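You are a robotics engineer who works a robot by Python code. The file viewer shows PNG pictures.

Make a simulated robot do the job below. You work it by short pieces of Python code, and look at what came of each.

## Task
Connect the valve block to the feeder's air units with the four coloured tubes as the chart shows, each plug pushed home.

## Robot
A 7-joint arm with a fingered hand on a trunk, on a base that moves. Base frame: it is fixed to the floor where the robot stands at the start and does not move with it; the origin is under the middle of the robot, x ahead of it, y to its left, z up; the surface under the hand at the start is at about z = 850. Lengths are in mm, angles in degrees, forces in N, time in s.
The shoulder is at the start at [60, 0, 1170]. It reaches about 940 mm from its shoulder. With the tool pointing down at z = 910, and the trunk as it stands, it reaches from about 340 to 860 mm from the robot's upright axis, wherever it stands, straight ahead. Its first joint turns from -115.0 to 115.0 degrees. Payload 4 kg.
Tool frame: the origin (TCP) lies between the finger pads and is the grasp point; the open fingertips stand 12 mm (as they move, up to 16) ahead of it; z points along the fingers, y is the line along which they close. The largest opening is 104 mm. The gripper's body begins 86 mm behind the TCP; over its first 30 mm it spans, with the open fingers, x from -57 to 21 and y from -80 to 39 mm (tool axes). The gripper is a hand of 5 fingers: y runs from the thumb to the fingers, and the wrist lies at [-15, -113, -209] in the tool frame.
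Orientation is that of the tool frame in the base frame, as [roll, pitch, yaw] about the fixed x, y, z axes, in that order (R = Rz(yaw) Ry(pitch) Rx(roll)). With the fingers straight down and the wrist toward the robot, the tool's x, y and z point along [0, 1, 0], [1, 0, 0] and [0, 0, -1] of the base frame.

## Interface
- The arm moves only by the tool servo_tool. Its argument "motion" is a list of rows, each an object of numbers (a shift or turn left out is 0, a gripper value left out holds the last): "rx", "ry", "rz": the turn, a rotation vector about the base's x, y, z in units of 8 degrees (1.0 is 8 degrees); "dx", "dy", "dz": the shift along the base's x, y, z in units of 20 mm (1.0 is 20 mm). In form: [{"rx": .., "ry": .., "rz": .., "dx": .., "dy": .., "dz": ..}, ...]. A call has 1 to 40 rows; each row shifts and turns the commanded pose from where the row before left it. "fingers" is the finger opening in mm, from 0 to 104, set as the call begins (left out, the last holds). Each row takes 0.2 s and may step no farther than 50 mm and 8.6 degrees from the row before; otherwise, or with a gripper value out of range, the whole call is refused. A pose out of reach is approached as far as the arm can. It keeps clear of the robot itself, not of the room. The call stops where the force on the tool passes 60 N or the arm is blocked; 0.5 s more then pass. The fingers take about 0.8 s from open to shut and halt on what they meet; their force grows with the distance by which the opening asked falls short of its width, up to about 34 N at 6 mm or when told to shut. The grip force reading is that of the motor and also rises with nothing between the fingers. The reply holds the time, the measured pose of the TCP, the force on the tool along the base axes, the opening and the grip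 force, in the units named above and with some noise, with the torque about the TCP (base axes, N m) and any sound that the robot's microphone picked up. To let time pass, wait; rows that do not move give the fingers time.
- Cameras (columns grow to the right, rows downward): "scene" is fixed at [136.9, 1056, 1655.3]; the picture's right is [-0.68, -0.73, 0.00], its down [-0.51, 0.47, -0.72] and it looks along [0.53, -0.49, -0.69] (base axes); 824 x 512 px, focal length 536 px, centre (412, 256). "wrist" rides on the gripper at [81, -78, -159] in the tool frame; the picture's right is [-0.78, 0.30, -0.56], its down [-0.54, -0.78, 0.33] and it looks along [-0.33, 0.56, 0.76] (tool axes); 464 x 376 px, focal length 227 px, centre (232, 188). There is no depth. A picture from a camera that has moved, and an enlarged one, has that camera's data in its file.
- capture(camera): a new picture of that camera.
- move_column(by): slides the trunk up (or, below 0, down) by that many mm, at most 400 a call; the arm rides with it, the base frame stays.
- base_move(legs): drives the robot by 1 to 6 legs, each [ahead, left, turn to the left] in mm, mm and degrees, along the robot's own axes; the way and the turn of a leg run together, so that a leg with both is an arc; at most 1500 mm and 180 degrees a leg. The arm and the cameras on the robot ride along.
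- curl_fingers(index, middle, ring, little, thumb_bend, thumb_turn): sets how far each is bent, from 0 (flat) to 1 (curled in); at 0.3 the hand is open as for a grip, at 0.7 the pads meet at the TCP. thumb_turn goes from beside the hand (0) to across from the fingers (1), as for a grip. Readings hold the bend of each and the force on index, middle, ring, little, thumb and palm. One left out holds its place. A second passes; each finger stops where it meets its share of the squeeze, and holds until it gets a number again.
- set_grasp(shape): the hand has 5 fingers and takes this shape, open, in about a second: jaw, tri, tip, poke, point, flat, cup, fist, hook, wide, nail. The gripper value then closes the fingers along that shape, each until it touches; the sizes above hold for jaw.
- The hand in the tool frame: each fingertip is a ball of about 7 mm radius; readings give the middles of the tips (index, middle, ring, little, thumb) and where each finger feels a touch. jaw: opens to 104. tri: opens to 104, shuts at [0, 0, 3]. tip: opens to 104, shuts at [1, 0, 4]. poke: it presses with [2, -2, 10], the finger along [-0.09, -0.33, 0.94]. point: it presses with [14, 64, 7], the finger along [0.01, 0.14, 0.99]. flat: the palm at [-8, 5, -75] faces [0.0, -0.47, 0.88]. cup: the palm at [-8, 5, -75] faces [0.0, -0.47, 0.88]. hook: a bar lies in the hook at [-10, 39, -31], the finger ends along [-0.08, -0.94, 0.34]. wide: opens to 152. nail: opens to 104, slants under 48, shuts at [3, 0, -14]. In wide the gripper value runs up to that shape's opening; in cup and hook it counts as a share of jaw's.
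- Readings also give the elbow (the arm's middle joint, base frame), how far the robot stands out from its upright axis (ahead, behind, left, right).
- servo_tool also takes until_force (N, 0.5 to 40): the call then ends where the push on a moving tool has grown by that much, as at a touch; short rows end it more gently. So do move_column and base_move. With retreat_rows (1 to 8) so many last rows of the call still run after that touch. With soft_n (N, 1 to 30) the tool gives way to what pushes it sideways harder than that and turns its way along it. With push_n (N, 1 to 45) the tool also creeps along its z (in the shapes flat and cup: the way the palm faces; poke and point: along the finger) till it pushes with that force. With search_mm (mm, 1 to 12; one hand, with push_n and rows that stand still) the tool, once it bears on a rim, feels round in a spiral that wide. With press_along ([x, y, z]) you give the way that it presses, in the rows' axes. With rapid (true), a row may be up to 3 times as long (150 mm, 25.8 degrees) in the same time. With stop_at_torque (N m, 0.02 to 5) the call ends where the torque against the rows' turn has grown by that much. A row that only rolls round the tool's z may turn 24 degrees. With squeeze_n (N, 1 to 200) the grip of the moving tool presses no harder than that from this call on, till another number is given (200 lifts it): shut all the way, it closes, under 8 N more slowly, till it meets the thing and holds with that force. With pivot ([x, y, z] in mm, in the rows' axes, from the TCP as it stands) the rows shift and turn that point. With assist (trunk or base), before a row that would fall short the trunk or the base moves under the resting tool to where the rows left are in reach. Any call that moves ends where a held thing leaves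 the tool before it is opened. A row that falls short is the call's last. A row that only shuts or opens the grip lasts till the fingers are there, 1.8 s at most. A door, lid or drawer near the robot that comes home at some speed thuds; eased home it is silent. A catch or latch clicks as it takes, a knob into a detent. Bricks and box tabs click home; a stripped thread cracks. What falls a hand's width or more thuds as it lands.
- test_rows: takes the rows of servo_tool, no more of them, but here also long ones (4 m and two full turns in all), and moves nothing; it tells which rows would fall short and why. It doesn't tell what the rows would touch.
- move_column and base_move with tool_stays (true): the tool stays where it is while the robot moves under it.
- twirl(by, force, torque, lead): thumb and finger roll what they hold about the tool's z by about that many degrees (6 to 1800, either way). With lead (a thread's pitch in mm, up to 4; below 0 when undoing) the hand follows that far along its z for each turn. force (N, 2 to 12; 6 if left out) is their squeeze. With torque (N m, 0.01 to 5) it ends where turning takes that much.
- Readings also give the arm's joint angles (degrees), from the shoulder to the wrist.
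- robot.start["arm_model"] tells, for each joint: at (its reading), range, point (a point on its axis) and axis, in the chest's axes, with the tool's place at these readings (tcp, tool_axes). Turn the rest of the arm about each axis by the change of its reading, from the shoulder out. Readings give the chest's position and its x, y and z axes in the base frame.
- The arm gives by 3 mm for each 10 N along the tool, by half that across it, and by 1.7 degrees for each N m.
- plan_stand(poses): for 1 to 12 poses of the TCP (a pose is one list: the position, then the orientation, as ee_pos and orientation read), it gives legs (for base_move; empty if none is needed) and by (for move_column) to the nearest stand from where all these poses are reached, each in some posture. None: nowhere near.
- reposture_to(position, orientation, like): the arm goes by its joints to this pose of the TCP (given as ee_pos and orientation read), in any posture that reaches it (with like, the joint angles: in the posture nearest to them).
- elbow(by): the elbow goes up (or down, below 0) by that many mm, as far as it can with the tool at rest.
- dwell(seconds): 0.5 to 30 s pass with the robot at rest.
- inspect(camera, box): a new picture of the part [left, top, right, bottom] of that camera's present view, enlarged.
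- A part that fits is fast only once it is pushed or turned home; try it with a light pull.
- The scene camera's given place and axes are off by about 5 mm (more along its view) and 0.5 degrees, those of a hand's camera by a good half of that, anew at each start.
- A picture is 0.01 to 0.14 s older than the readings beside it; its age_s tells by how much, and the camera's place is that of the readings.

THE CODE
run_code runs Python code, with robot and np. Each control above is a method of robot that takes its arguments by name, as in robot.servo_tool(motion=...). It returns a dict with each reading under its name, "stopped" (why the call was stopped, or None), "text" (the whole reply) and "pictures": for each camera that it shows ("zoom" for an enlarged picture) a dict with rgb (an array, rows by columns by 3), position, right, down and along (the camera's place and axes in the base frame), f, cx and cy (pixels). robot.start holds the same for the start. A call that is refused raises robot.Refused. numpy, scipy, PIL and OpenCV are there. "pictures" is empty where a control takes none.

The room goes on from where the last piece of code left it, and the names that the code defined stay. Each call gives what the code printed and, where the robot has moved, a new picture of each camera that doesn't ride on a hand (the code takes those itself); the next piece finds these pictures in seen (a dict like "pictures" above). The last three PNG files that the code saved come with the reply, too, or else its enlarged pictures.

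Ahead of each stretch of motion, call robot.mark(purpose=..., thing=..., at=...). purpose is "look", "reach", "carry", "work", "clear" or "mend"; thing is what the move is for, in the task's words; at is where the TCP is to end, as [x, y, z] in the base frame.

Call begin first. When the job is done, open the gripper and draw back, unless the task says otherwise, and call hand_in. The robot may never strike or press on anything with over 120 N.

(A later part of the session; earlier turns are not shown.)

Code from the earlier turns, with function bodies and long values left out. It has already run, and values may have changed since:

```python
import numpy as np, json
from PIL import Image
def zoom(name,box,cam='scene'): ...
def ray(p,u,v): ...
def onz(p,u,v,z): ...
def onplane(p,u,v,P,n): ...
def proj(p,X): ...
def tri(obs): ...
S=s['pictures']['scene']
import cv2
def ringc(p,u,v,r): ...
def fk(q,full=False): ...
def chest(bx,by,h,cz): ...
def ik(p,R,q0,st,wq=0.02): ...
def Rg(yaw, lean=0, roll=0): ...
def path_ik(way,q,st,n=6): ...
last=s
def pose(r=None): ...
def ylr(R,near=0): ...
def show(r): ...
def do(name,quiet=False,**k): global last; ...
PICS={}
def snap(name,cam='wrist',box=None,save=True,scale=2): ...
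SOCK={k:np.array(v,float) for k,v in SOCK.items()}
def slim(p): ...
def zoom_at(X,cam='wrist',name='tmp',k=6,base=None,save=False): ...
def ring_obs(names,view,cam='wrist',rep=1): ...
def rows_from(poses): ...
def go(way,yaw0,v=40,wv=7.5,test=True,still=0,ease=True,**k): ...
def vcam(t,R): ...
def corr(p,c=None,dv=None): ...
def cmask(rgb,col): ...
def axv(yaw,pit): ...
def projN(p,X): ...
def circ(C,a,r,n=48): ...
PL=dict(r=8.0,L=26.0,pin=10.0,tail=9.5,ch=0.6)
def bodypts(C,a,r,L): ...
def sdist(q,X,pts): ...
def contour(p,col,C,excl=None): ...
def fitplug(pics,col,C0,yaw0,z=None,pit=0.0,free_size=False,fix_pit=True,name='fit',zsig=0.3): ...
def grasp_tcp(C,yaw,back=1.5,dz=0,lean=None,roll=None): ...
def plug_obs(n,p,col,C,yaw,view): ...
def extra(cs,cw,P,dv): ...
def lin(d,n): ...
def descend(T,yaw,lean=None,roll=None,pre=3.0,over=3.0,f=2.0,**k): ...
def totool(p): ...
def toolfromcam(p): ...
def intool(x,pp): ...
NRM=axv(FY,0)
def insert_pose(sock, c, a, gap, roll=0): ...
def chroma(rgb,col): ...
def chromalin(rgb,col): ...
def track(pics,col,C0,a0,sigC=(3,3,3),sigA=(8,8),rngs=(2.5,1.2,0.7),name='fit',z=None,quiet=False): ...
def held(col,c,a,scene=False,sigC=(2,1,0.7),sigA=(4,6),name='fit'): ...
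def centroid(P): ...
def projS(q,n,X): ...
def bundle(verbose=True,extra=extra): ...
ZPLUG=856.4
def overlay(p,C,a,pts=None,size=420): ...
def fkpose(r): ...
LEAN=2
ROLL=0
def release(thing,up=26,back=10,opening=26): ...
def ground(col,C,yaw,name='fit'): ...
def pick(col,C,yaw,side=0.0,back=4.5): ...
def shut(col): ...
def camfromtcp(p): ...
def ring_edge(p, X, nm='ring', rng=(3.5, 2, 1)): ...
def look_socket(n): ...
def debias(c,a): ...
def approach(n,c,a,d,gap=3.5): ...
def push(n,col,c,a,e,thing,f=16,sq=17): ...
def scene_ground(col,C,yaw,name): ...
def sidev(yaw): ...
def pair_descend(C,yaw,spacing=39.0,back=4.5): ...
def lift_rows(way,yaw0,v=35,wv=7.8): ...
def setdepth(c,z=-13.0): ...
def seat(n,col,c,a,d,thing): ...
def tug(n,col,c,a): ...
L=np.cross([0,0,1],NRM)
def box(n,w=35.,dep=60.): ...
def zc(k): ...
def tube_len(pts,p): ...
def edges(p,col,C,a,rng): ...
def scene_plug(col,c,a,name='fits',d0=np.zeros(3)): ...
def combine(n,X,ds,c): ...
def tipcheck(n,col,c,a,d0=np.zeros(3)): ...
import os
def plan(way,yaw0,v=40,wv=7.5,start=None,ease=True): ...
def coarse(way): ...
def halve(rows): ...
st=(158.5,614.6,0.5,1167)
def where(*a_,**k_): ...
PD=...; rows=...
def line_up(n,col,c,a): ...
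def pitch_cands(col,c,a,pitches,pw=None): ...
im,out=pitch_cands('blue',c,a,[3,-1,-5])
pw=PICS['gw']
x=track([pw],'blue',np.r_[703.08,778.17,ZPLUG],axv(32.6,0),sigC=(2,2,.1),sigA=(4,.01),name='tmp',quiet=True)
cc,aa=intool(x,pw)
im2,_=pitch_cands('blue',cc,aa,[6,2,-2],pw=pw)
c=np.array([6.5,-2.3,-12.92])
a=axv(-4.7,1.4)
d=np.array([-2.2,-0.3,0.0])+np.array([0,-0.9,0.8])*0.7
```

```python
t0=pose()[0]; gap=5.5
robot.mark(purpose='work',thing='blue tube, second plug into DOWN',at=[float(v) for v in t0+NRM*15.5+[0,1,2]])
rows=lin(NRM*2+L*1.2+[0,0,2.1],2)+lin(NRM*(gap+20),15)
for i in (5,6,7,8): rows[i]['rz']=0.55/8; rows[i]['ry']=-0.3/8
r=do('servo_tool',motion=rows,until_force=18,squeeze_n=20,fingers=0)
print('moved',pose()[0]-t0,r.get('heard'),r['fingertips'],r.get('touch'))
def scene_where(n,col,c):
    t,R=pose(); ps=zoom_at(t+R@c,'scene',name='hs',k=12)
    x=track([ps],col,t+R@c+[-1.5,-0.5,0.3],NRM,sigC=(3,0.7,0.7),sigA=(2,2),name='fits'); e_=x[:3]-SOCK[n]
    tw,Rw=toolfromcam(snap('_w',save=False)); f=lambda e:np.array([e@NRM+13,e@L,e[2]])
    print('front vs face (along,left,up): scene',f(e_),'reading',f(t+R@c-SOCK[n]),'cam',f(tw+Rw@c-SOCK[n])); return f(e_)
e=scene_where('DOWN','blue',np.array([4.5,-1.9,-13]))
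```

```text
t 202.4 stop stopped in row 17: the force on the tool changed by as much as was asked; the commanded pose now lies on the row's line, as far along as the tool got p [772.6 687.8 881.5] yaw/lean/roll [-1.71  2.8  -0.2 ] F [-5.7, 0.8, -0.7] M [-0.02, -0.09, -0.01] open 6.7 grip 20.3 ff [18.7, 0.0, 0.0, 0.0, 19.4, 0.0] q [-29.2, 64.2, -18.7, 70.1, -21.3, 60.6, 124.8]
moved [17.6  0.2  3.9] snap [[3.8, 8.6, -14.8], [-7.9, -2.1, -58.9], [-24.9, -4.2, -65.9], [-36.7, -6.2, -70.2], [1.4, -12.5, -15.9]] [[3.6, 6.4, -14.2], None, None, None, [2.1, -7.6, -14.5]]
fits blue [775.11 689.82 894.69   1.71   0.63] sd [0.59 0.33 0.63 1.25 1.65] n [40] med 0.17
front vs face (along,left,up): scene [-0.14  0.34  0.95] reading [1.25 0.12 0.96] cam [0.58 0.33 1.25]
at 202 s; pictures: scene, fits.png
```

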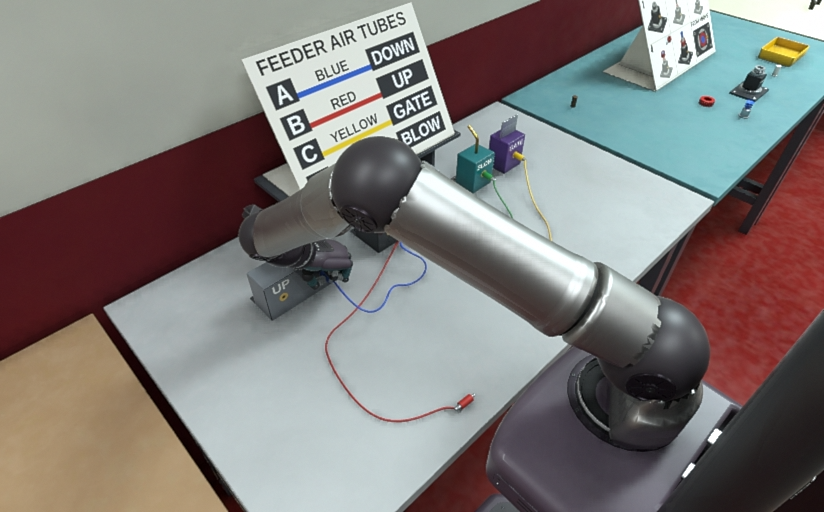

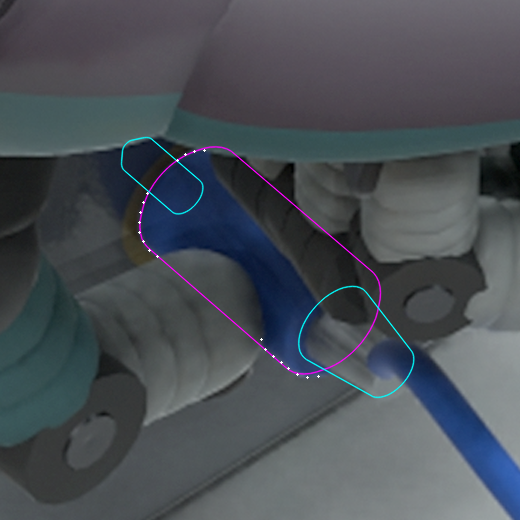

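```python
r=do('servo_tool',motion=lin(-NRM*5.4+[0,-0.3,-0.8],3)+[dict(dx=0.0)]*3); print(r.get('mean force'),r.get('heard'))
e=scene_where('DOWN','blue',np.array([6,-1.9,-13]))
R2,R2yaw=scene_ground('red',onz(corr(dict(S,cam='scene')),466,402,ZPLUG),-95,'r2')
t0,R=pose()
T=grasp_tcp(R2+[3,1.5,0],R2yaw,back=4.5,dz=24)
way=[(t0+[-10,0,26],-1.7,2.8),([680,684,935],-14,2.5),(T+[45,0,32],R2yaw+14,2),(T,R2yaw,LEAN,ROLL)]
rows=plan(way,0,v=42,wv=7.8); print(len(rows),robot.test_rows(motion=rows)['text'])
print(robot.test_rows(motion=coarse(way+[(T-[0,0,28],R2yaw,2),(T+[10,0,20],R2yaw,2),([687,776,880],0,3),([770,778,880],0,3)]))['text'])
q=path_ik([(t0,-1.7,2.8)]+[(w_[0],w_[1],w_[2]) for w_ in way],np.array(last['joint angles']),st)
```

```text
t 203.7 stop None p [773.5 687.3 881.1] yaw/lean/roll [-1.5  2.7 -0.1] F [5.1, -0.7, -1.1] M [0.02, 0.04, 0.01] open 6.7 grip 20.0 ff [19.2, 0.0, 0.1, 0.1, 18.7, 0.0] q [-29.5, 63.7, -18.8, 71.1, -21.4, 60.2, 124.9]
[4.1, -0.31, -1.37] None
fits blue [775.62 689.66 894.09   1.59   0.74] sd [0.57 0.32 0.62 1.03 1.64] n [49] med 0.12
front vs face (along,left,up): scene [0.36 0.16 0.36] reading [ 3.65 -0.49  0.63] cam [ 0.76 -0.75  2.59]
r2 red [416.38 668.6  856.4  -92.73   0.  ] sd [0.07 0.14 0.01 0.35 0.01] n [122] med 0.07
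15 every row is in reach
fingertips at the last pose, as now bent (base frame): [[406.0, 674.0, 880.0], [417.0, 687.0, 925.0], [420.0, 704.0, 931.0], [422.0, 716.0, 935.0], [428.0, 674.0, 882.0]]
every row is in reach
fingertips at the last pose, as now bent (base frame): [[769.0, 769.0, 894.0], [755.0, 780.0, 939.0], [738.0, 782.0, 945.0], [725.0, 784.0, 948.0], [768.0, 791.0, 895.0]]
[763.5 687.3 907.1] -1.7 2.8 q [-31.  60. -19.  74. -21.  61. 125.] err 0.0 elbow [ 477.  770. 1343.]
[680, 684, 935] -14 2.5 q [-35.  51. -21.  88. -17.  64. 135.] err 0.0 elbow [ 437.  772. 1390.]
[463.48 676.56 898.52] -78.72837851227355 2 q [-35.  44. -21. 116.  17.  62. 171.] err 0.0 elbow [ 416.  753. 1420.]
[418.48 676.56 866.52] -92.72837851227355 2 q [-32.  47. -20. 122.  28.  54. 172.] err 0.0 elbow [ 434.  749. 1406.]
at 204 s; pictures: scene, fits.png, r2.png
```

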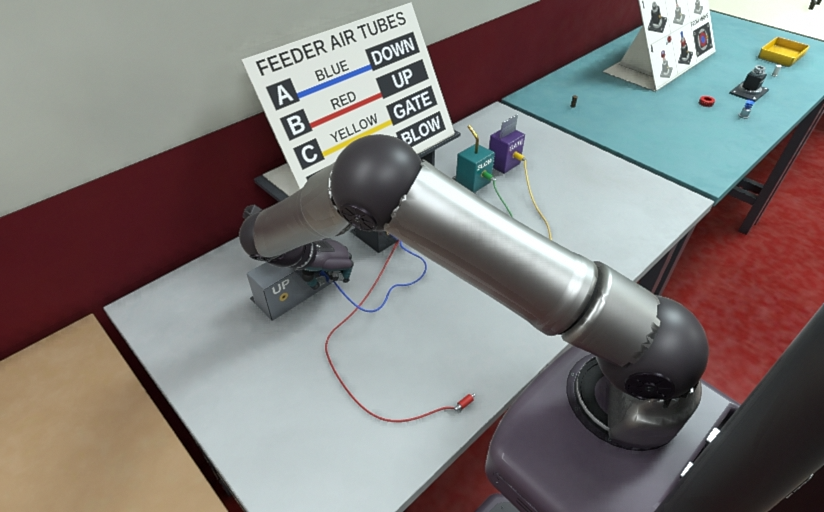

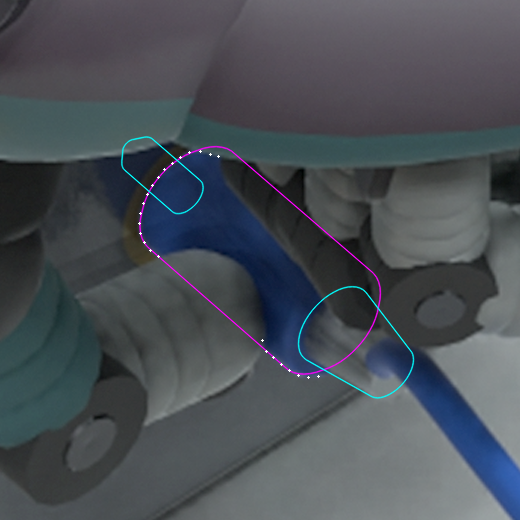

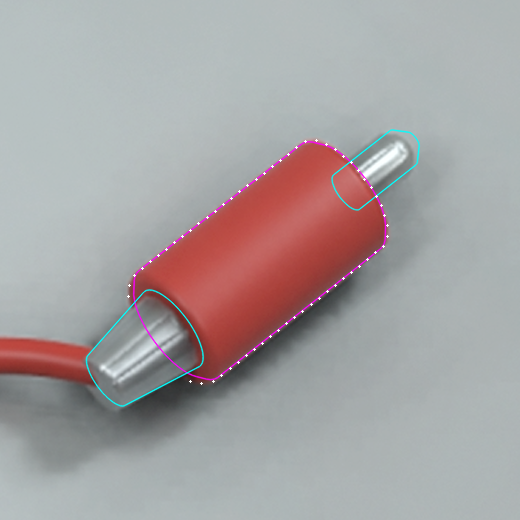

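```python
r=release('blue tube, second plug',opening=25)
robot.mark(purpose='reach',thing='red tube, second plug',at=[float(v) for v in T-[0,0,24]])
r=go(way[1:],0,v=42,wv=7.8); print(r['fingertips'])
R2n,R2yaw=ground('red',R2+[3,1.5,0],R2yaw,'r2')
p=snap('w12')
```

```text
t 206.5 stop None p [761.1 685.9 905.9] yaw/lean/roll [-1.6  2.8 -0.1] F [0.1, 0.4, -0.5] M [0.02, 0.0, -0.02] open 25.2 grip 0.1 ff [0.0, 0.0, 0.1, 0.1, 0.0, 0.0] q [-30.5, 59.7, -19.4, 74.5, -21.5, 60.7, 124.4]
t 209.8 stop None p [417.3 677.1 866.7] yaw/lean/roll [-92.59   2.1    0.2 ] F [0.0, -0.4, -0.1] M [0.01, -0.01, -0.02] open 25.2 grip 0.0 ff [0.0, 0.0, 0.0, 0.0, 0.1, 0.0] q [-41.7, 50.5, -31.6, 122.2, 37.0, 58.8, 163.0]
[[1.9, 20.1, -12.6], [-8.3, -4.3, -46.8], [-24.6, -6.7, -55.9], [-36.0, -9.2, -61.4], [1.3, -20.8, -15.0]]
r2 red [418.9  671.5  856.7  -91.17  -0.  ] sd [0.13 0.14 0.29 0.28 0.01] n [118] med 1.15
by tcp [419.01 669.3  854.41]
at 210 s; pictures: scene, r2.png, w12.png
```

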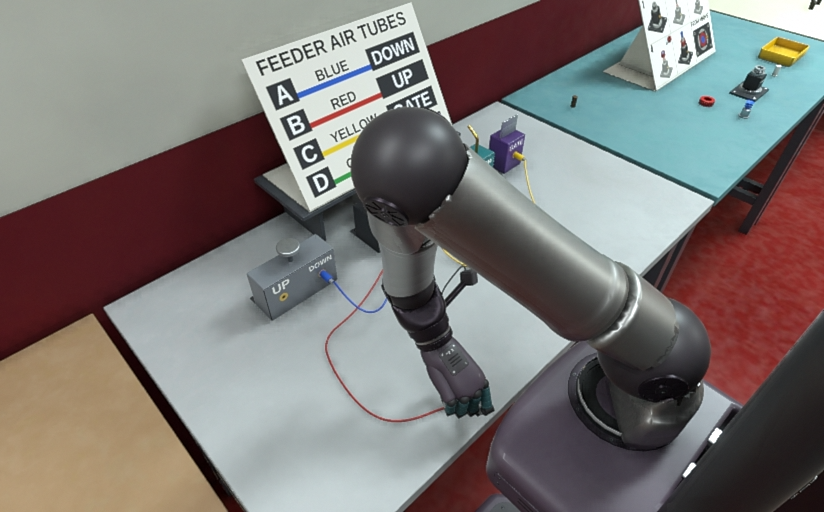

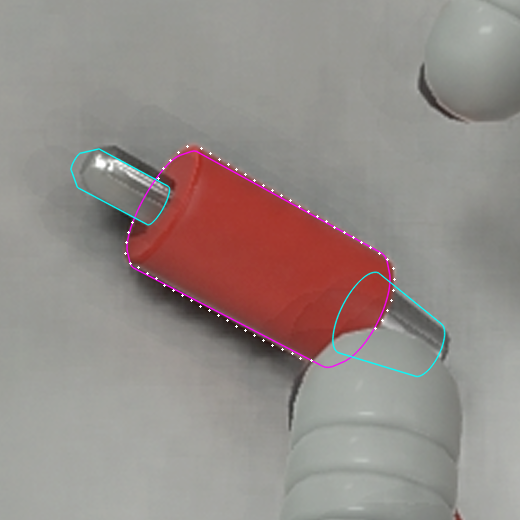

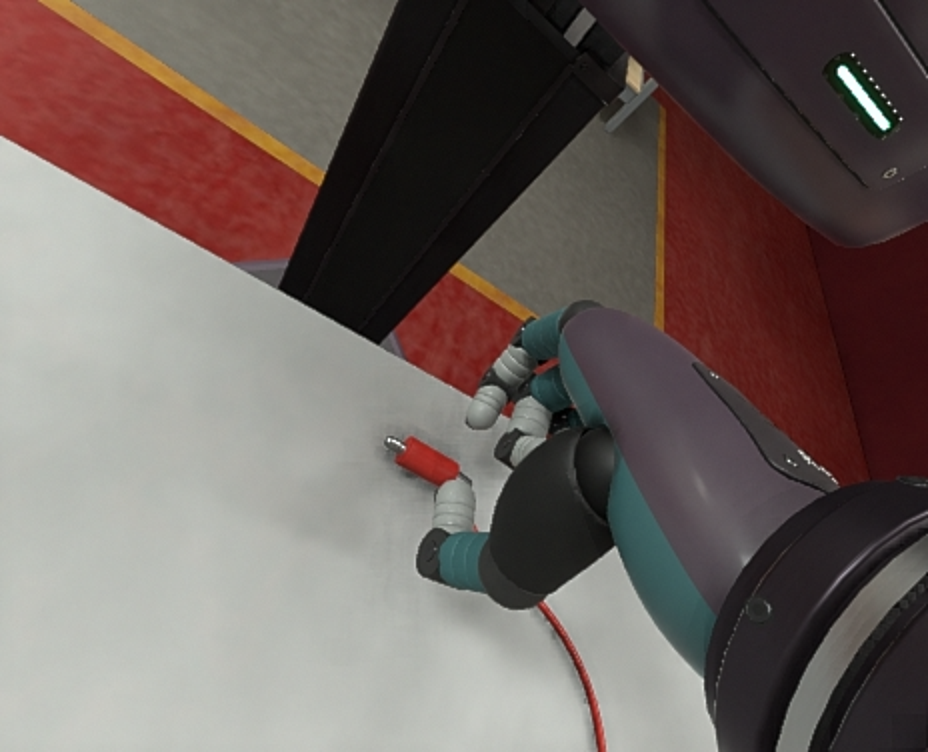

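```python
res=pick('red',np.array([419.6,668.9,ZPLUG]),-91.8)
if res:
    c,a=res
    PU=insert_pose(SOCK['UP']+[2,0,0],np.array([c[0]-0.5,-1.9,-13]),axv(-1,3),72); print(PU)
    t0=pose()[0]
    rows=lift_rows([(t0+[18,2,40],-84,2),(PU[0]+[-40,-8,14],-12,3),PU],-92,v=40)
    print(len(rows),robot.test_rows(motion=rows)['text'])
```

```text
t 213.0 stop stopped in row 13: the force on the tool changed by as much as was asked; the commanded pose now lies on the row's line, as far along as the tool got p [418.1 676.3 843.5] yaw/lean/roll [-92.    2.2   0. ] F [-0.1, 0.0, 1.9] M [-0.04, 0.04, 0.01] open 25.3 grip 0.1 ff [2.0, 0.0, 0.0, 0.0, 0.0, 0.0] q [-40.0, 54.9, -29.3, 120.5, 39.0, 56.3, 161.3]
aim [418.6  675.35 842.52] [[5.6, 15.1, -8.0], None, None, None, None]
t 215.4 stop None p [418.1 676.5 843.1] yaw/lean/roll [-92.    2.2   0. ] F [-1.8, -0.3, 4.4] M [-0.01, 0.03, -0.01] open 9.5 grip 8.3 ff [10.7, 0.0, 0.0, 0.0, 7.5, 0.0] q [-40.0, 55.0, -29.2, 120.4, 39.1, 56.3, 161.3]
[[4.3, 11.0, -14.1], [-8.1, -2.5, -57.9], [-24.9, -6.5, -65.8], [-36.9, -5.6, -71.0], [3.5, -13.4, -15.9]] [[4.9, 9.6, -11.6], None, None, None, [3.2, -7.5, -15.1]]
fit red [419.64 669.1  857.9  -91.79  -0.14] sd [0.2  0.2  0.35 0.43 0.5 ] n [88] med 0.32
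in tool [  8.53  -2.16 -14.66] [-0.17  2.29]
(array([685.91, 775.51, 880.31]), np.float64(0.3213706041322286), np.float64(3.000456149167278), 0)
15 every row is in reach
fingertips at the last pose, as now bent (base frame): [[690.0, 765.0, 893.0], [675.0, 778.0, 936.0], [658.0, 781.0, 943.0], [646.0, 781.0, 947.0], [688.0, 788.0, 895.0]]
at 215 s; pictures: scene, fit.png
```

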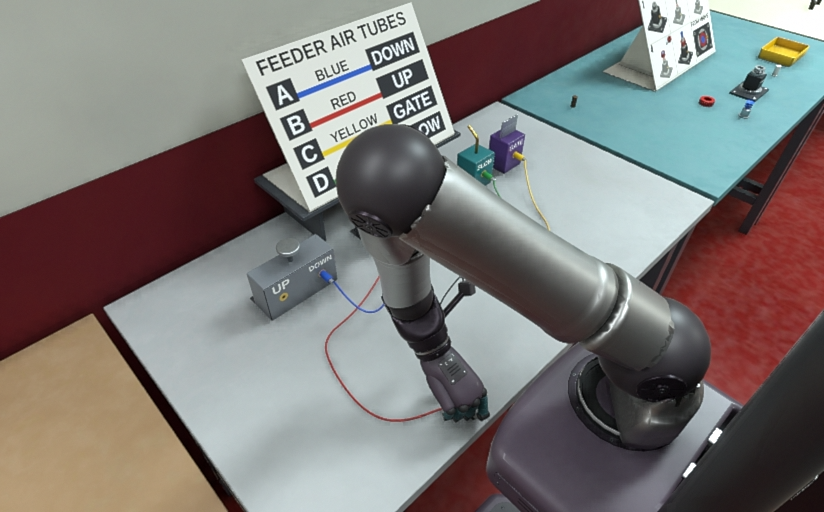

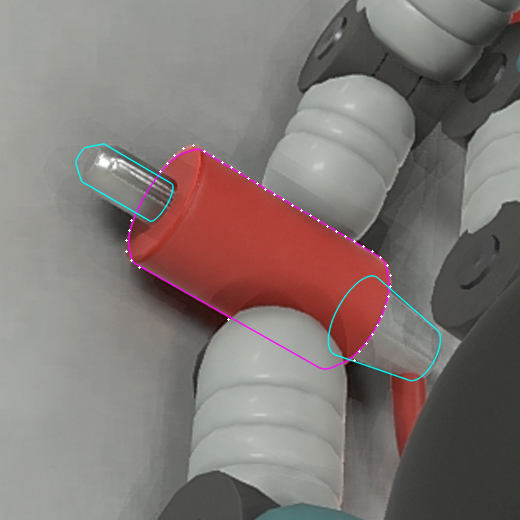

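```python
robot.mark(purpose='carry',thing='red tube, second plug to UP',at=[768,777.5,880])
r=do('servo_tool',motion=rows,squeeze_n=11,fingers=0)
c,a,d=line_up('UP','red',c,a); print(pose()[0]-PU[0])
im,out=pitch_cands('red',c,a,[5,2,-1]); Image.fromarray(im).save('pc.png'); os.remove('tmp.png')
```

```text
t 218.9 stop None p [686.2 775.3 878.2] yaw/lean/roll [0.8 2.5 0.1] F [0.1, -0.3, -0.8] M [0.01, -0.04, -0.01] open 7.8 grip 11.2 ff [9.4, 0.1, 0.0, 0.0, 9.5, 0.0] q [-50.5, 62.2, -30.4, 82.5, -6.9, 57.3, 125.9]
fit1 red [691.93 778.28 891.61   2.97  -2.56] sd [0.19 0.23 0.43 1.17 2.34] n [103] med 0.19
in tool [  8.83  -3.02 -13.69] axis yaw/pitch in tool [-2.29  5.15] tip [ 31.67  -3.93 -11.63] tip in base [714.83 779.47 890.59]
plug [  8.47  -2.68 -12.87] [ 1.   -0.05  0.04]
UP by tcp [3.14 0.3  0.  ] by cam [0.6  0.22 0.  ]
fits red [690.28 777.32 891.14   3.63   0.26] sd [0.85 0.42 0.99 0.89 1.41] n [15] med 0.06
scene shift [-3.78 -0.75 -0.3 ]
delta [-3.23 -0.55 -0.37]
[ 0.29 -0.21 -2.11]
5 [  8.41  -2.62 -12.91] [-2.18  5.  ] tip [ 31.25  -3.49 -10.91]
2 [  8.31  -2.62 -12.91] [-3.61  2.  ] tip [ 31.2   -4.07 -12.11]
-1 [  8.16  -2.59 -12.91] [-4.73 -1.  ] tip [ 31.03  -4.48 -13.31]
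at 219 s; pictures: scene, ring.png, fits.png, pc.png
```

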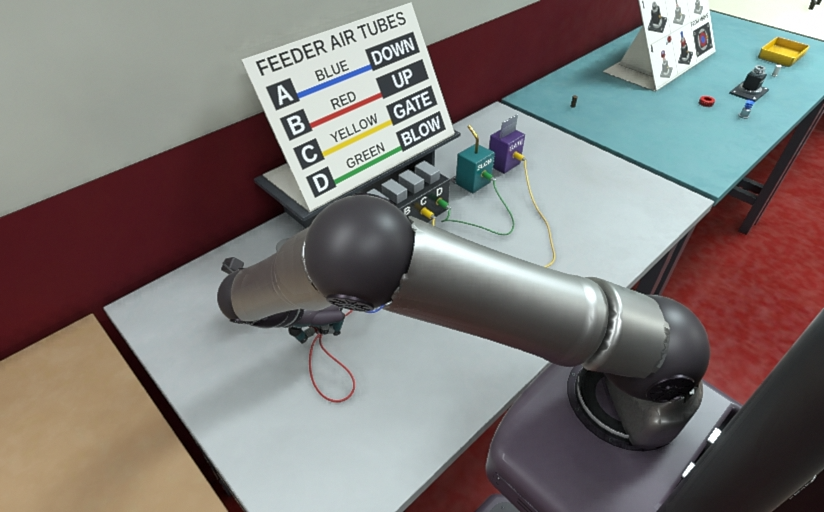

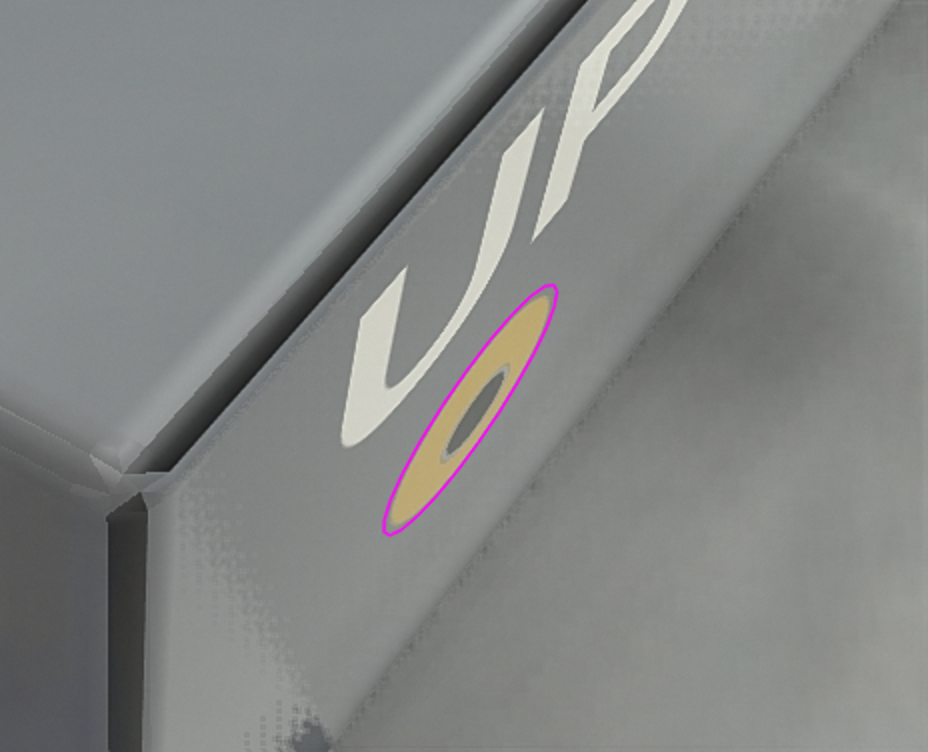

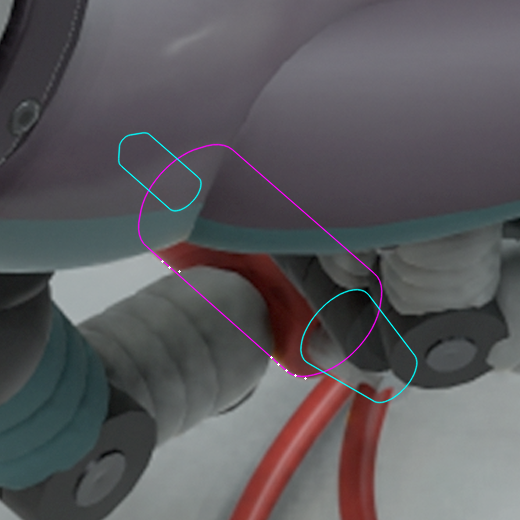

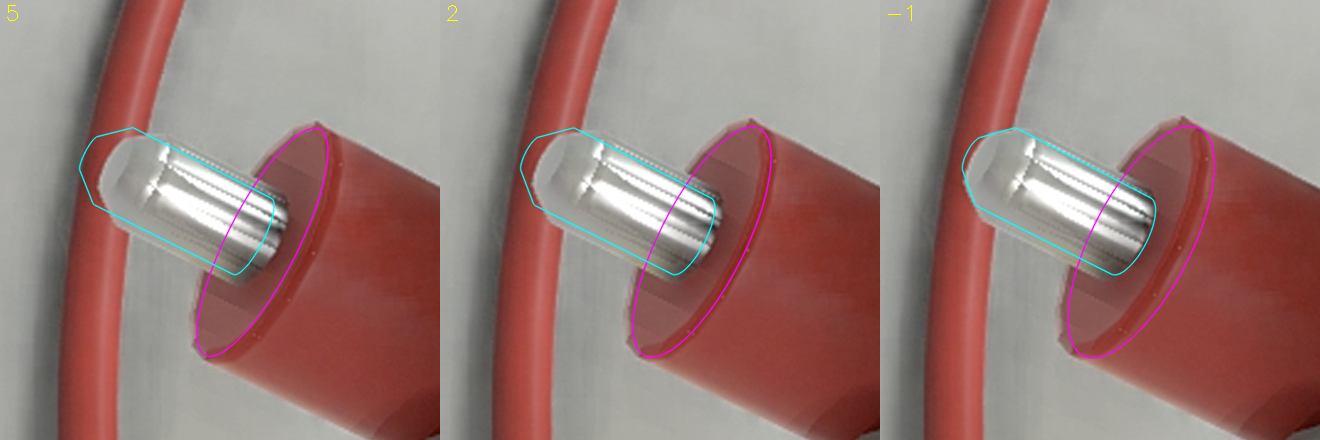

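```python
c=np.array([8.3,-2.6,-12.9]); a=axv(-3.4,1.7); d=np.array([-3.0,-0.5,-0.1])
r=approach('UP',c,a,d,gap=4.5); e=tipcheck('UP','red',c,a,d0=np.array([-2.3,-0.4,0]))
p=zoom_at(pose()[0]+[0,-15,12],name='h1',k=2.5,save=True)
```

```text
t 220.5 stop None p [754.4 775.8 881.5] yaw/lean/roll [-2.2  1.7  0.1] F [0.0, 0.6, -0.5] M [0.0, 0.03, 0.01] open 7.9 grip 11.1 ff [9.3, 0.0, 0.0, 0.0, 9.4, 0.0] q [-42.6, 69.2, -29.8, 64.2, -5.1, 67.7, 122.4]
fits red [760.17 776.81 895.01   1.32  -0.04] sd [1.18 0.57 1.13 1.46 1.49] n [9] med 1.3
scene shift [-2.24 -1.27  0.36]
tip vs socket (along,left,up): reading [-0.84 -1.07  0.94] cam [-2.26  0.32  1.99] fk [-1.57 -2.21  1.18] with scene [-3.29 -2.38  1.32]
at 220 s; pictures: scene, fits.png, h1.png
```

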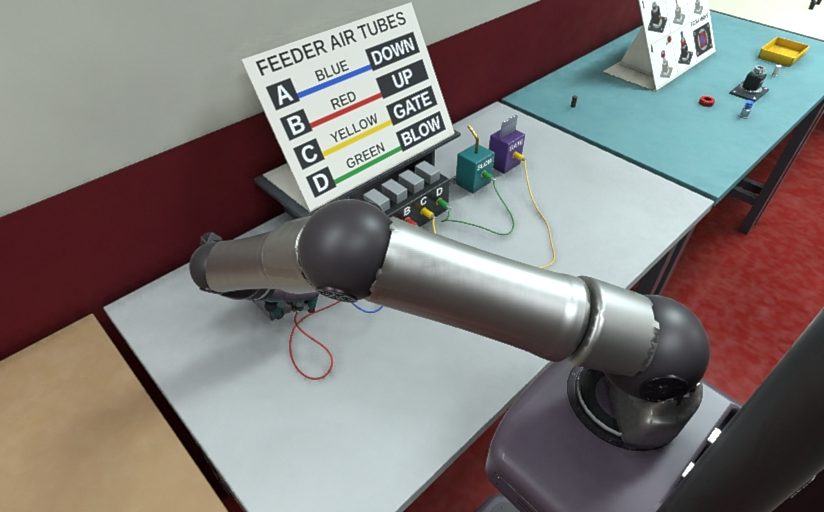

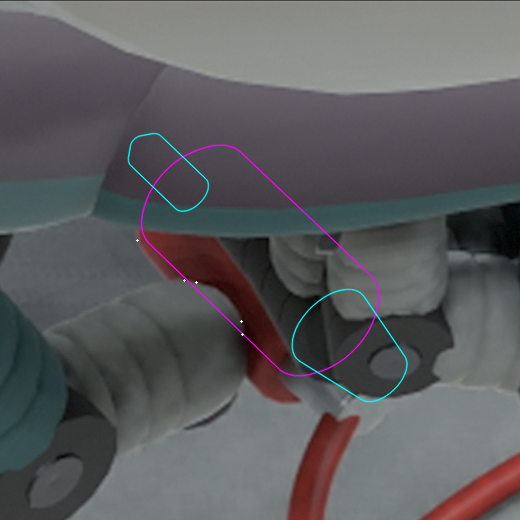

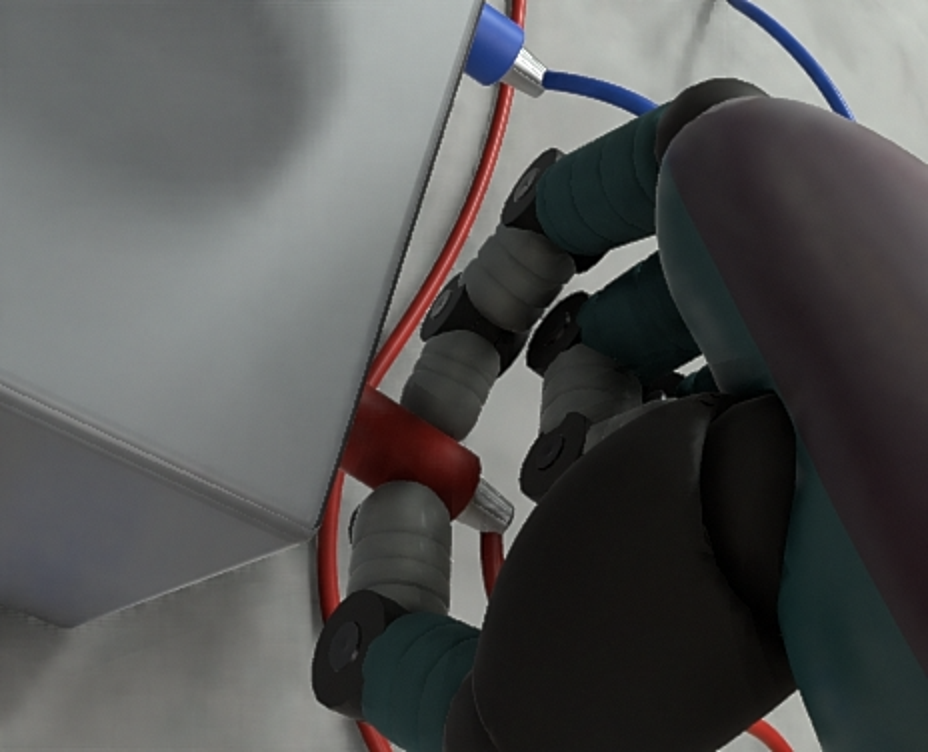

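```python
t,R=pose(); f_=lambda e:np.array([e@NRM,e@L,e[2]])
ps=zoom_at(t+R@c,'scene',name='hs',k=12)
x=track([ps],'red',t+R@c+[-3,0.3,-0.5],R@a,sigC=(1.2,1.2,1.2),sigA=(1,1),rngs=(1.2,0.8,0.6),name='fits'); print('scene shift',x[:3]-(t+R@c))
Cb=SOCK['DOWN']-NRM*13
pw=camfromtcp(zoom_at(Cb-NRM*8,name='hw',k=6))
y=track([pw],'blue',Cb+[2,0,0],NRM,sigC=(4,4,0.05),sigA=(1,1),rngs=(3,2,1,0.7),name='fitw'); print('blue plug seen off by',y[:3]-Cb)
pw=zoom_at(t+R@np.array([30,-35,-58]),name='cor',k=5); q=corr(camfromtcp(pw)); im=pw['rgb'].copy()
o=SOCK['UP'].copy(); o[2]=939.3; cor=o+L*35
pts=np.array([cor-L*40,cor,cor+NRM*40]); cv2.polylines(im,[((projN(q,pts)-.5)*8).astype(np.int32)],False,(255,255,0),1,cv2.LINE_AA,3)
pts=np.array([cor,cor-[0,0,89.7],cor-[0,0,89.7]+NRM*40]); cv2.polylines(im,[((projN(q,pts)-.5)*8).astype(np.int32)],False,(255,255,0),1,cv2.LINE_AA,3)
Image.fromarray(im).resize((928,752),Image.BICUBIC).save('cor.png')
c1,a1=held('red',c+[0.3,-0.4,-0.8],a,name='tmp'); print(debias(c1,a1)); os.remove('tmp.png')
```

```text
fits red [759.45 777.89 894.35   1.12   0.03] sd [0.82 0.37 0.93 0.81 0.97] n [19] med 0.23
scene shift [-2.95 -0.18 -0.29]
fitw blue [778.43 687.61 893.74   1.23  -0.47] sd [0.09 0.25 0.05 0.87 0.87] n [52] med 0.34
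blue plug seen off by [ 3.16 -1.88  0.  ]
tmp red [761.98 779.36 896.38  -0.18   4.56] sd [0.35 0.42 0.61 2.05 3.56] n [65] med 0.21
in tool [  9.35  -2.61 -13.55] axis yaw/pitch in tool [-1.95 -2.87] tip [ 32.26  -3.39 -14.7 ] tip in base [784.86 779.29 898.21]
(array([  8.99,  -2.12, -12.43]), array([ 0.99, -0.04, -0.1 ]))
at 220 s; pictures: fits.png, fitw.png, cor.png
```

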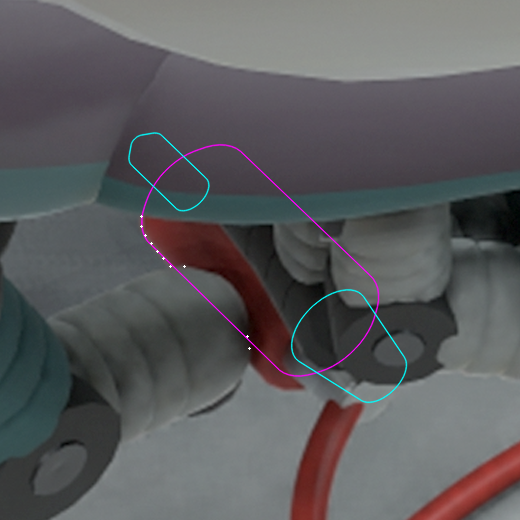

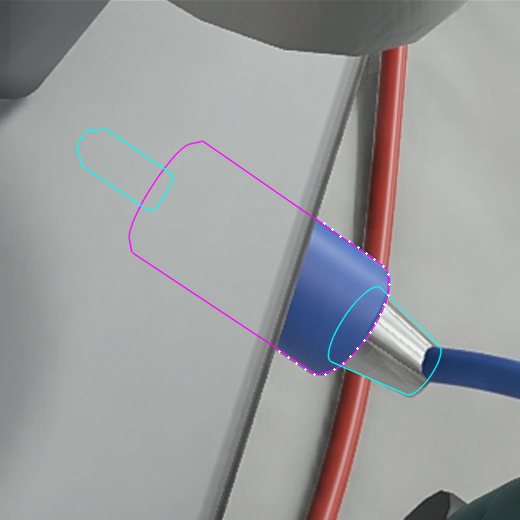

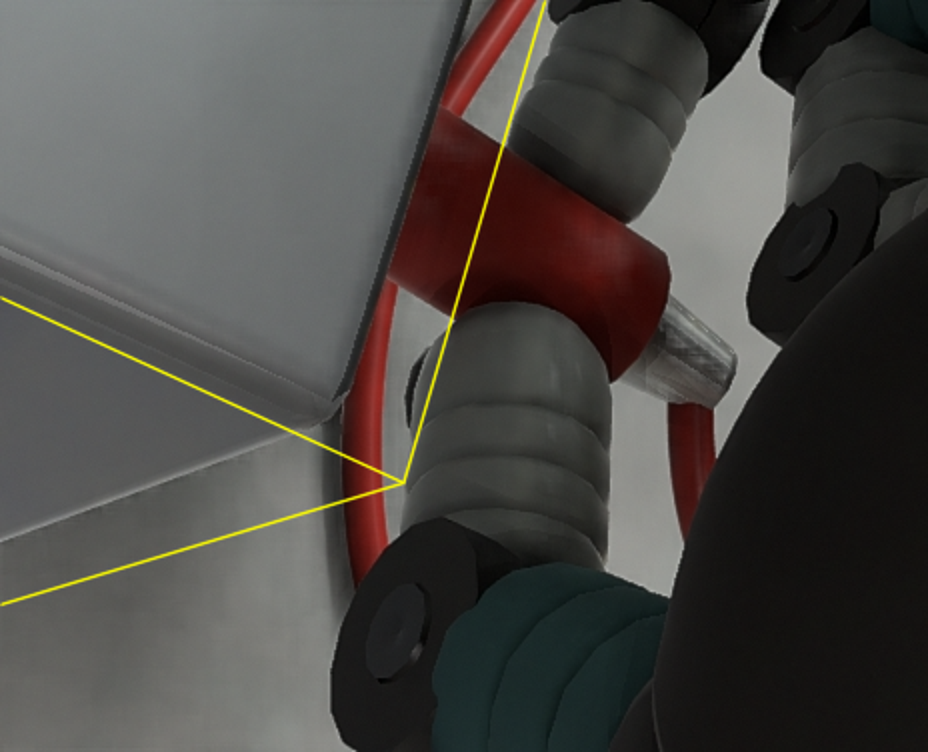

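```python
dl=np.array([-3.5,0.8,-0.9])
pw=zoom_at(t+R@c,name='hw',k=5); tw,Rw=toolfromcam(pw)
i1=overlay(pw,tw+Rw@np.array([8.83,-3.02,-13.69]),Rw@axv(-2.29,5.15),size=520)
i2=overlay(ps,t+R@c+dl,R@a,size=520)
Image.fromarray(np.hstack([i1,i2])).save('chk.png')
print(f_(t+R@(c+a*22.95)+dl-SOCK['UP']))
```

```text
[-4.32 -0.19  0.04]
at 220 s; pictures: chk.png
```

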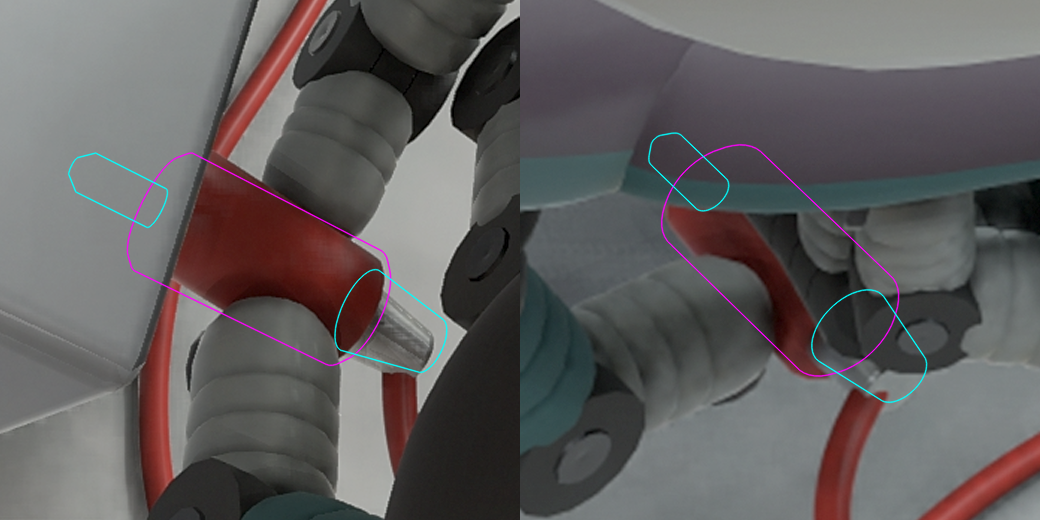

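```python
def tail_cands(pw,ps,col,pitches,dl):
    tw,Rw=toolfromcam(pw); q=corr(pw); A_=[];B_=[];out=[]
    for pt in pitches:
        a0_=axv(-3,pt); c0_=np.array([3.4,-2.35,-13.05])+a0_*5
        x=track([pw],col,tw+Rw@c0_,Rw@a0_,sigC=(2,1,0.1),sigA=(8,0.05),name='tmp',quiet=True,rngs=(2,1.2,0.7)); cc,aa=intool(x,pw); out.append((cc,aa))
        C,ax=x[:3],axv(x[3],x[4]); e_,sc=edges(pw,col,C,ax,0.7); res=sdist(q,bodypts(C,ax,PL['r'],PL['L']),e_)/sc
        u=proj(q,C-ax*9); size=400; k=size/(36*sc)
        im=cv2.warpAffine(pw['rgb'],np.array([[k,0,size/2-(u[0]-.5)*k-.5],[0,k,size/2-(u[1]-.5)*k-.5]]),(size,size),flags=cv2.INTER_CUBIC); im=(255*(im/255.)**0.6).astype(np.uint8).copy()
        T_=lambda P:(((P-u)*k+size/2-.5)*8).astype(np.int32)
        cv2.polylines(im,[cv2.convexHull(T_(projN(q,bodypts(C,ax,6.85,26))))],True,(255,0,255),1,cv2.LINE_AA,3)
        cv2.polylines(im,[cv2.convexHull(T_(projN(q,np.vstack([circ(C-ax*13,ax,4.8),circ(C-ax*22.5,ax,3.2)]))))],True,(0,255,255),1,cv2.LINE_AA,3)
        cv2.putText(im,'%.0f'%pt,(5,20),0,.7,(255,255,0)); A_.append(im)
        if ps is not None: B_.append(overlay(ps,t+R@cc+dl,R@aa,size=400))
        print(pt,cc,np.degrees([np.arctan2(aa[1],aa[0]),np.arcsin(aa[2])]),'tip',cc+aa*22.95,'res',res.mean().round(3),res.std().round(3))
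    return (np.vstack([np.hstack(A_),np.hstack(B_)]) if B_ else np.hstack(A_)),out
pw=zoom_at(t+R@(c-a*6),name='hw',k=6)
im,out=tail_cands(pw,ps,'red',[1,-3,-7,-11],np.array([-3.5,0.5,-0.6])); Image.fromarray(im).save('tc.png')
pg=PICS['gw']; 
p5=PICS['w8']; im,_=tail_cands(PICS['h1'],None,'red',[1],dl); os.remove('tmp.png')
```

```text
1 [  9.13  -2.35 -12.94] [0.89 0.99] tip [ 32.07  -2.   -12.54] res -0.016 0.157
-3 [  9.17  -2.44 -13.29] [-2.97 -3.  ] tip [ 32.06  -3.63 -14.49] res -0.032 0.218
-7 [  9.16  -2.7  -13.63] [-2.94 -7.  ] tip [ 31.9   -3.87 -16.43] res -0.019 0.142
-11 [  9.    -2.81 -13.97] [ -6.53 -11.  ] tip [ 31.38  -5.37 -18.35] res -0.038 0.214
1 [  9.23  -2.33 -12.93] [-1.14  0.99] tip [ 32.17  -2.79 -12.54] res -0.134 0.261
at 220 s; pictures: tc.png
```

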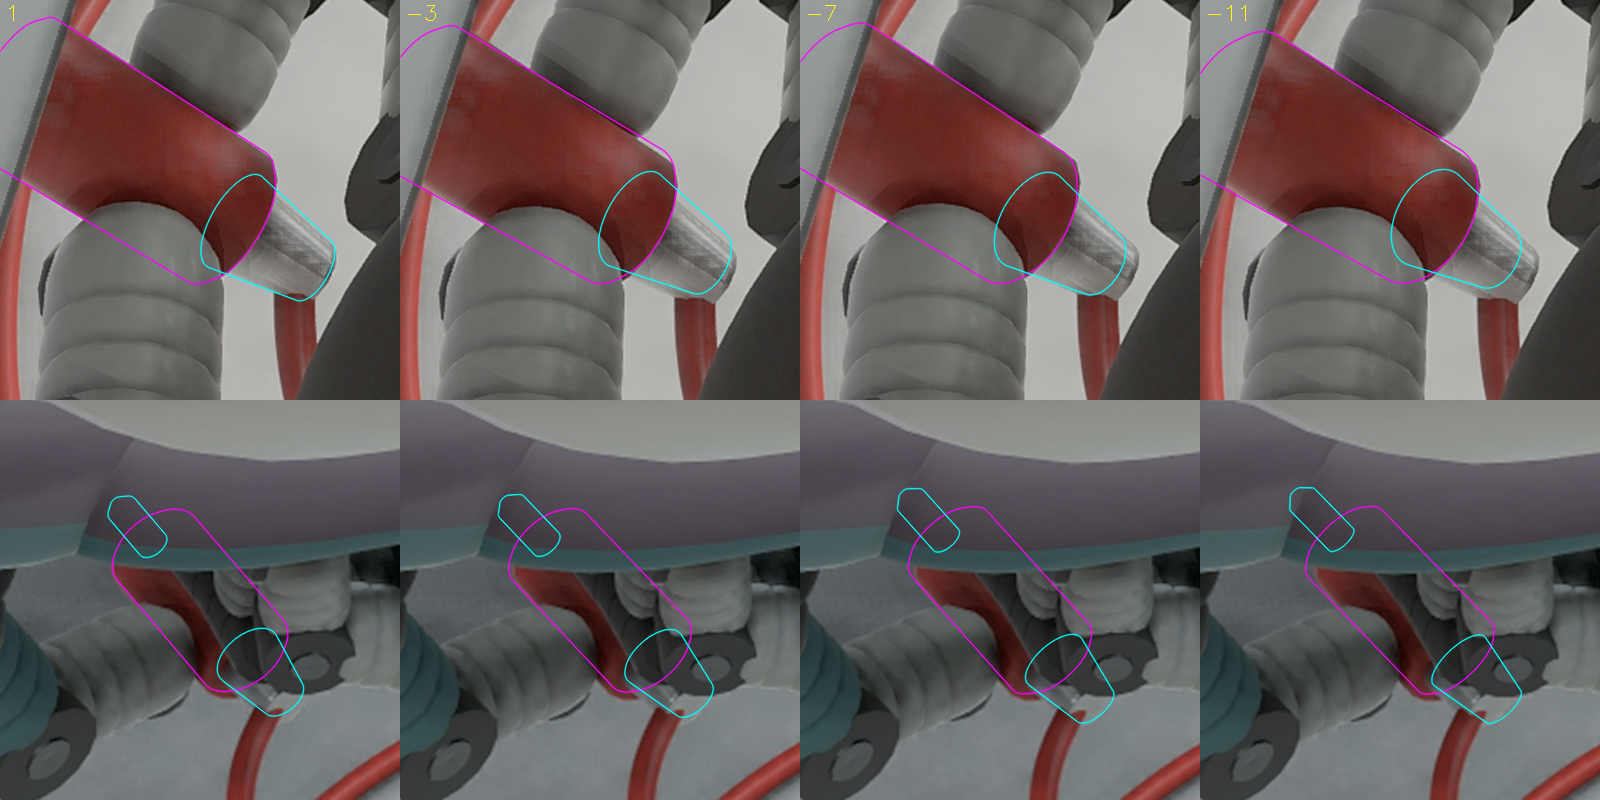

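```python
c,a=out[0]; print(f_(t+R@(c+a*22.95)+dl-SOCK['UP']))
t0=pose()[0]
robot.mark(purpose='work',thing='red tube, second plug into UP',at=[float(v) for v in t0+NRM*14.5])
rows=lin(NRM*0.8+L*0.2+[0,0,0.0],2)+[dict(dx=0.0)]+lin(NRM*24,15)
for i in (0,1): rows[i]['rz']=2.0/8
r=do('servo_tool',motion=rows,until_force=18,squeeze_n=20,fingers=0)
print('moved',pose()[0]-t0,r.get('heard'),r['fingertips'],r.get('touch'))
def ref_delta():
    pw=camfromtcp(zoom_at(Cb-NRM*12,name='hw',k=6))
    y=track([pw],'blue',Cb+[3,-1,0],NRM,sigC=(4,4,0.05),sigA=(1,1),rngs=(3,2,1,0.7),name='fitw'); print('blue plug seen off by',y[:3]-Cb)
try: ref_delta()
except Exception as ex: print(ex)
t,R=pose(); pw=zoom_at(t+R@np.array([0,-2,-13]),name='hw',k=6); ps=zoom_at(t+R@c,'scene',name='hs',k=12,save=True)
try:
    tw,Rw=toolfromcam(pw); y=track([pw],'red',tw+Rw@np.array([6.5,-2,-13]),Rw@axv(0,1.5),sigC=(3,0.7,0.3),sigA=(2,1),name='fit'); cc,aa=intool(y,pw)
    print(cc,'front vs face',f_(t+R@cc+dl-SOCK['UP'])+[13,0,0],'cam',f_(y[:3]-SOCK['UP'])+[13,0,0])
except Exception as ex: print(ex)
```

```text
[-3.58 -2.2   0.38]
t 224.9 stop stopped in row 18: the force on the tool changed by as much as was asked; the commanded pose now lies on the row's line, as far along as the tool got p [769.8 776.9 880.6] yaw/lean/roll [1.5 1.8 0. ] F [-7.7, -0.1, 1.4] M [0.03, -0.11, -0.03] open 7.3 grip 20.2 ff [19.2, 0.0, 0.0, 0.0, 18.4, 0.0] q [-41.6, 70.4, -29.7, 61.4, -6.3, 67.0, 119.3]
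moved [15.4  1.1 -0.9] snap [[4.4, 10.3, -14.9], [-8.1, -2.5, -57.9], [-24.7, -4.4, -65.4], [-36.6, -4.9, -71.1], [1.8, -13.1, -14.8]] [[2.8, 5.3, -13.2], None, None, None, [1.5, -8.5, -14.6]]
fitw blue [777.86 689.03 893.74   1.25  -0.2 ] sd [0.1  0.25 0.05 0.89 0.87] n [37] med 0.12
blue plug seen off by [ 2.6  -0.45  0.  ]
fit red [774.19 778.84 895.     1.29   0.2 ] sd [0.18 0.3  0.29 1.39 0.98] n [28] med 0.16
[  6.5   -1.94 -13.01] front vs face [-0.82  0.48 -0.81] cam [ 1.01 -0.52  1.29]
at 225 s; pictures: scene, fitw.png, hs.png, fit.png
```

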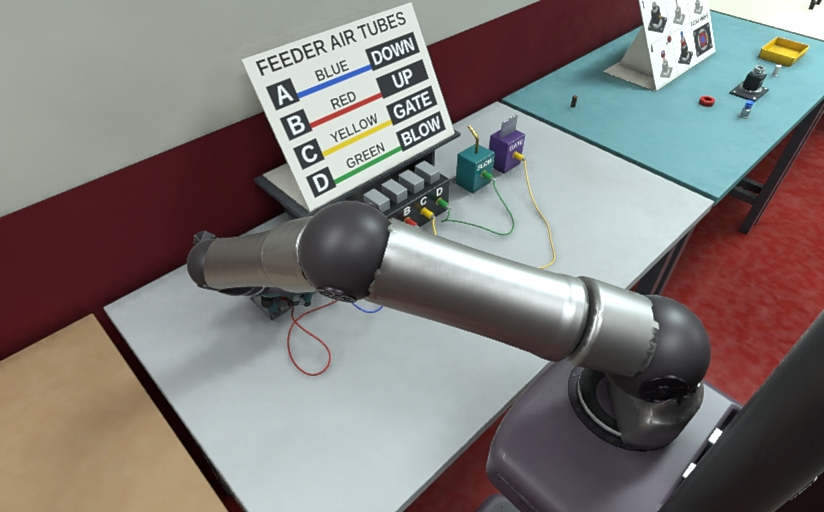

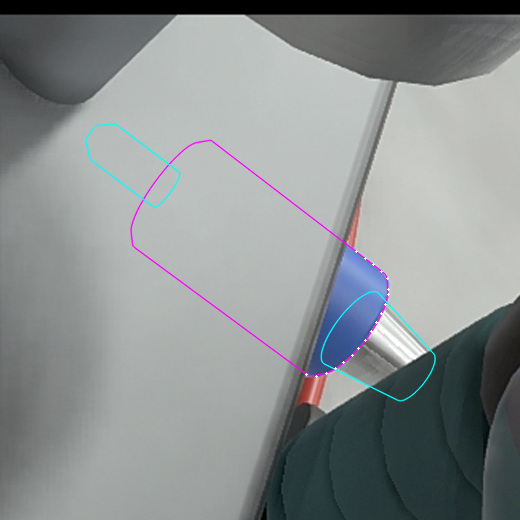

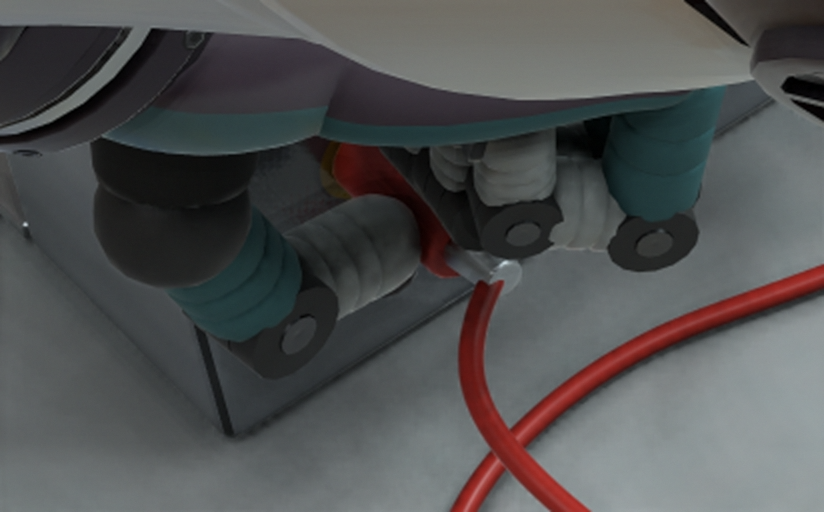

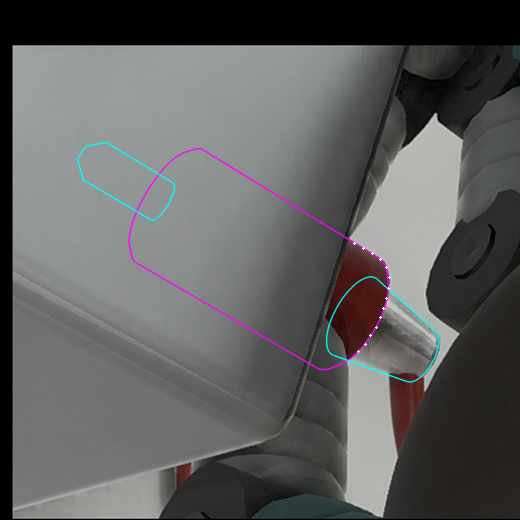

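```python
r=do('servo_tool',motion=lin(-NRM*6.0+[0,0,-0.3],3)+[dict(dx=0.0)]*3); F=r.get('mean force'); print(F,r.get('heard'))
if F[0]>2.0:
    t0,R=pose()
    robot.mark(purpose='clear',thing='red tube, second plug',at=[590,640,1080])
    rows=[dict(dx=0.0)]*2+lin(np.array([0,0,8])-NRM*2,1)+plan([(t0+[-14,0,32],2,2),([690,730,990],22,2),([590,640,1080],65,2)],0,v=38,start=(t0+np.array([0,0,8])-NRM*2,R))
    tt=robot.test_rows(motion=rows)['text']; print(len(rows),tt)
    if 'every row' in tt:
        r=do('servo_tool',motion=rows,fingers=28)
        p=snap('wf')
```

```text
t 226.2 stop None p [767.9 776.3 880.6] yaw/lean/roll [1.6 1.8 0. ] F [3.5, -1.4, 0.1] M [0.02, 0.04, 0.0] open 7.2 grip 19.8 ff [19.3, 0.0, 0.1, 0.0, 17.4, 0.0] q [-41.9, 69.9, -29.8, 62.4, -6.3, 66.5, 119.4]
[2.42, -1.29, 0.63] None
14 every row is in reach
fingertips at the last pose, as now bent (base frame): [[599.0, 640.0, 1095.0], [581.0, 634.0, 1138.0], [573.0, 618.0, 1145.0], [567.0, 608.0, 1150.0], [577.0, 649.0, 1096.0]]
t 230.3 stop None p [ 586.4  640.9 1080.1] yaw/lean/roll [65.2  2.2  0. ] F [-1.0, 0.6, -0.8] M [0.0, 0.0, -0.03] open 28.3 grip 0.0 ff [0.2, 0.0, 0.0, 0.1, 0.0, 0.0] q [-57.6, 0.3, -47.2, 130.9, -50.2, 24.9, 78.4]
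at 230 s; pictures: scene, wf.png
```

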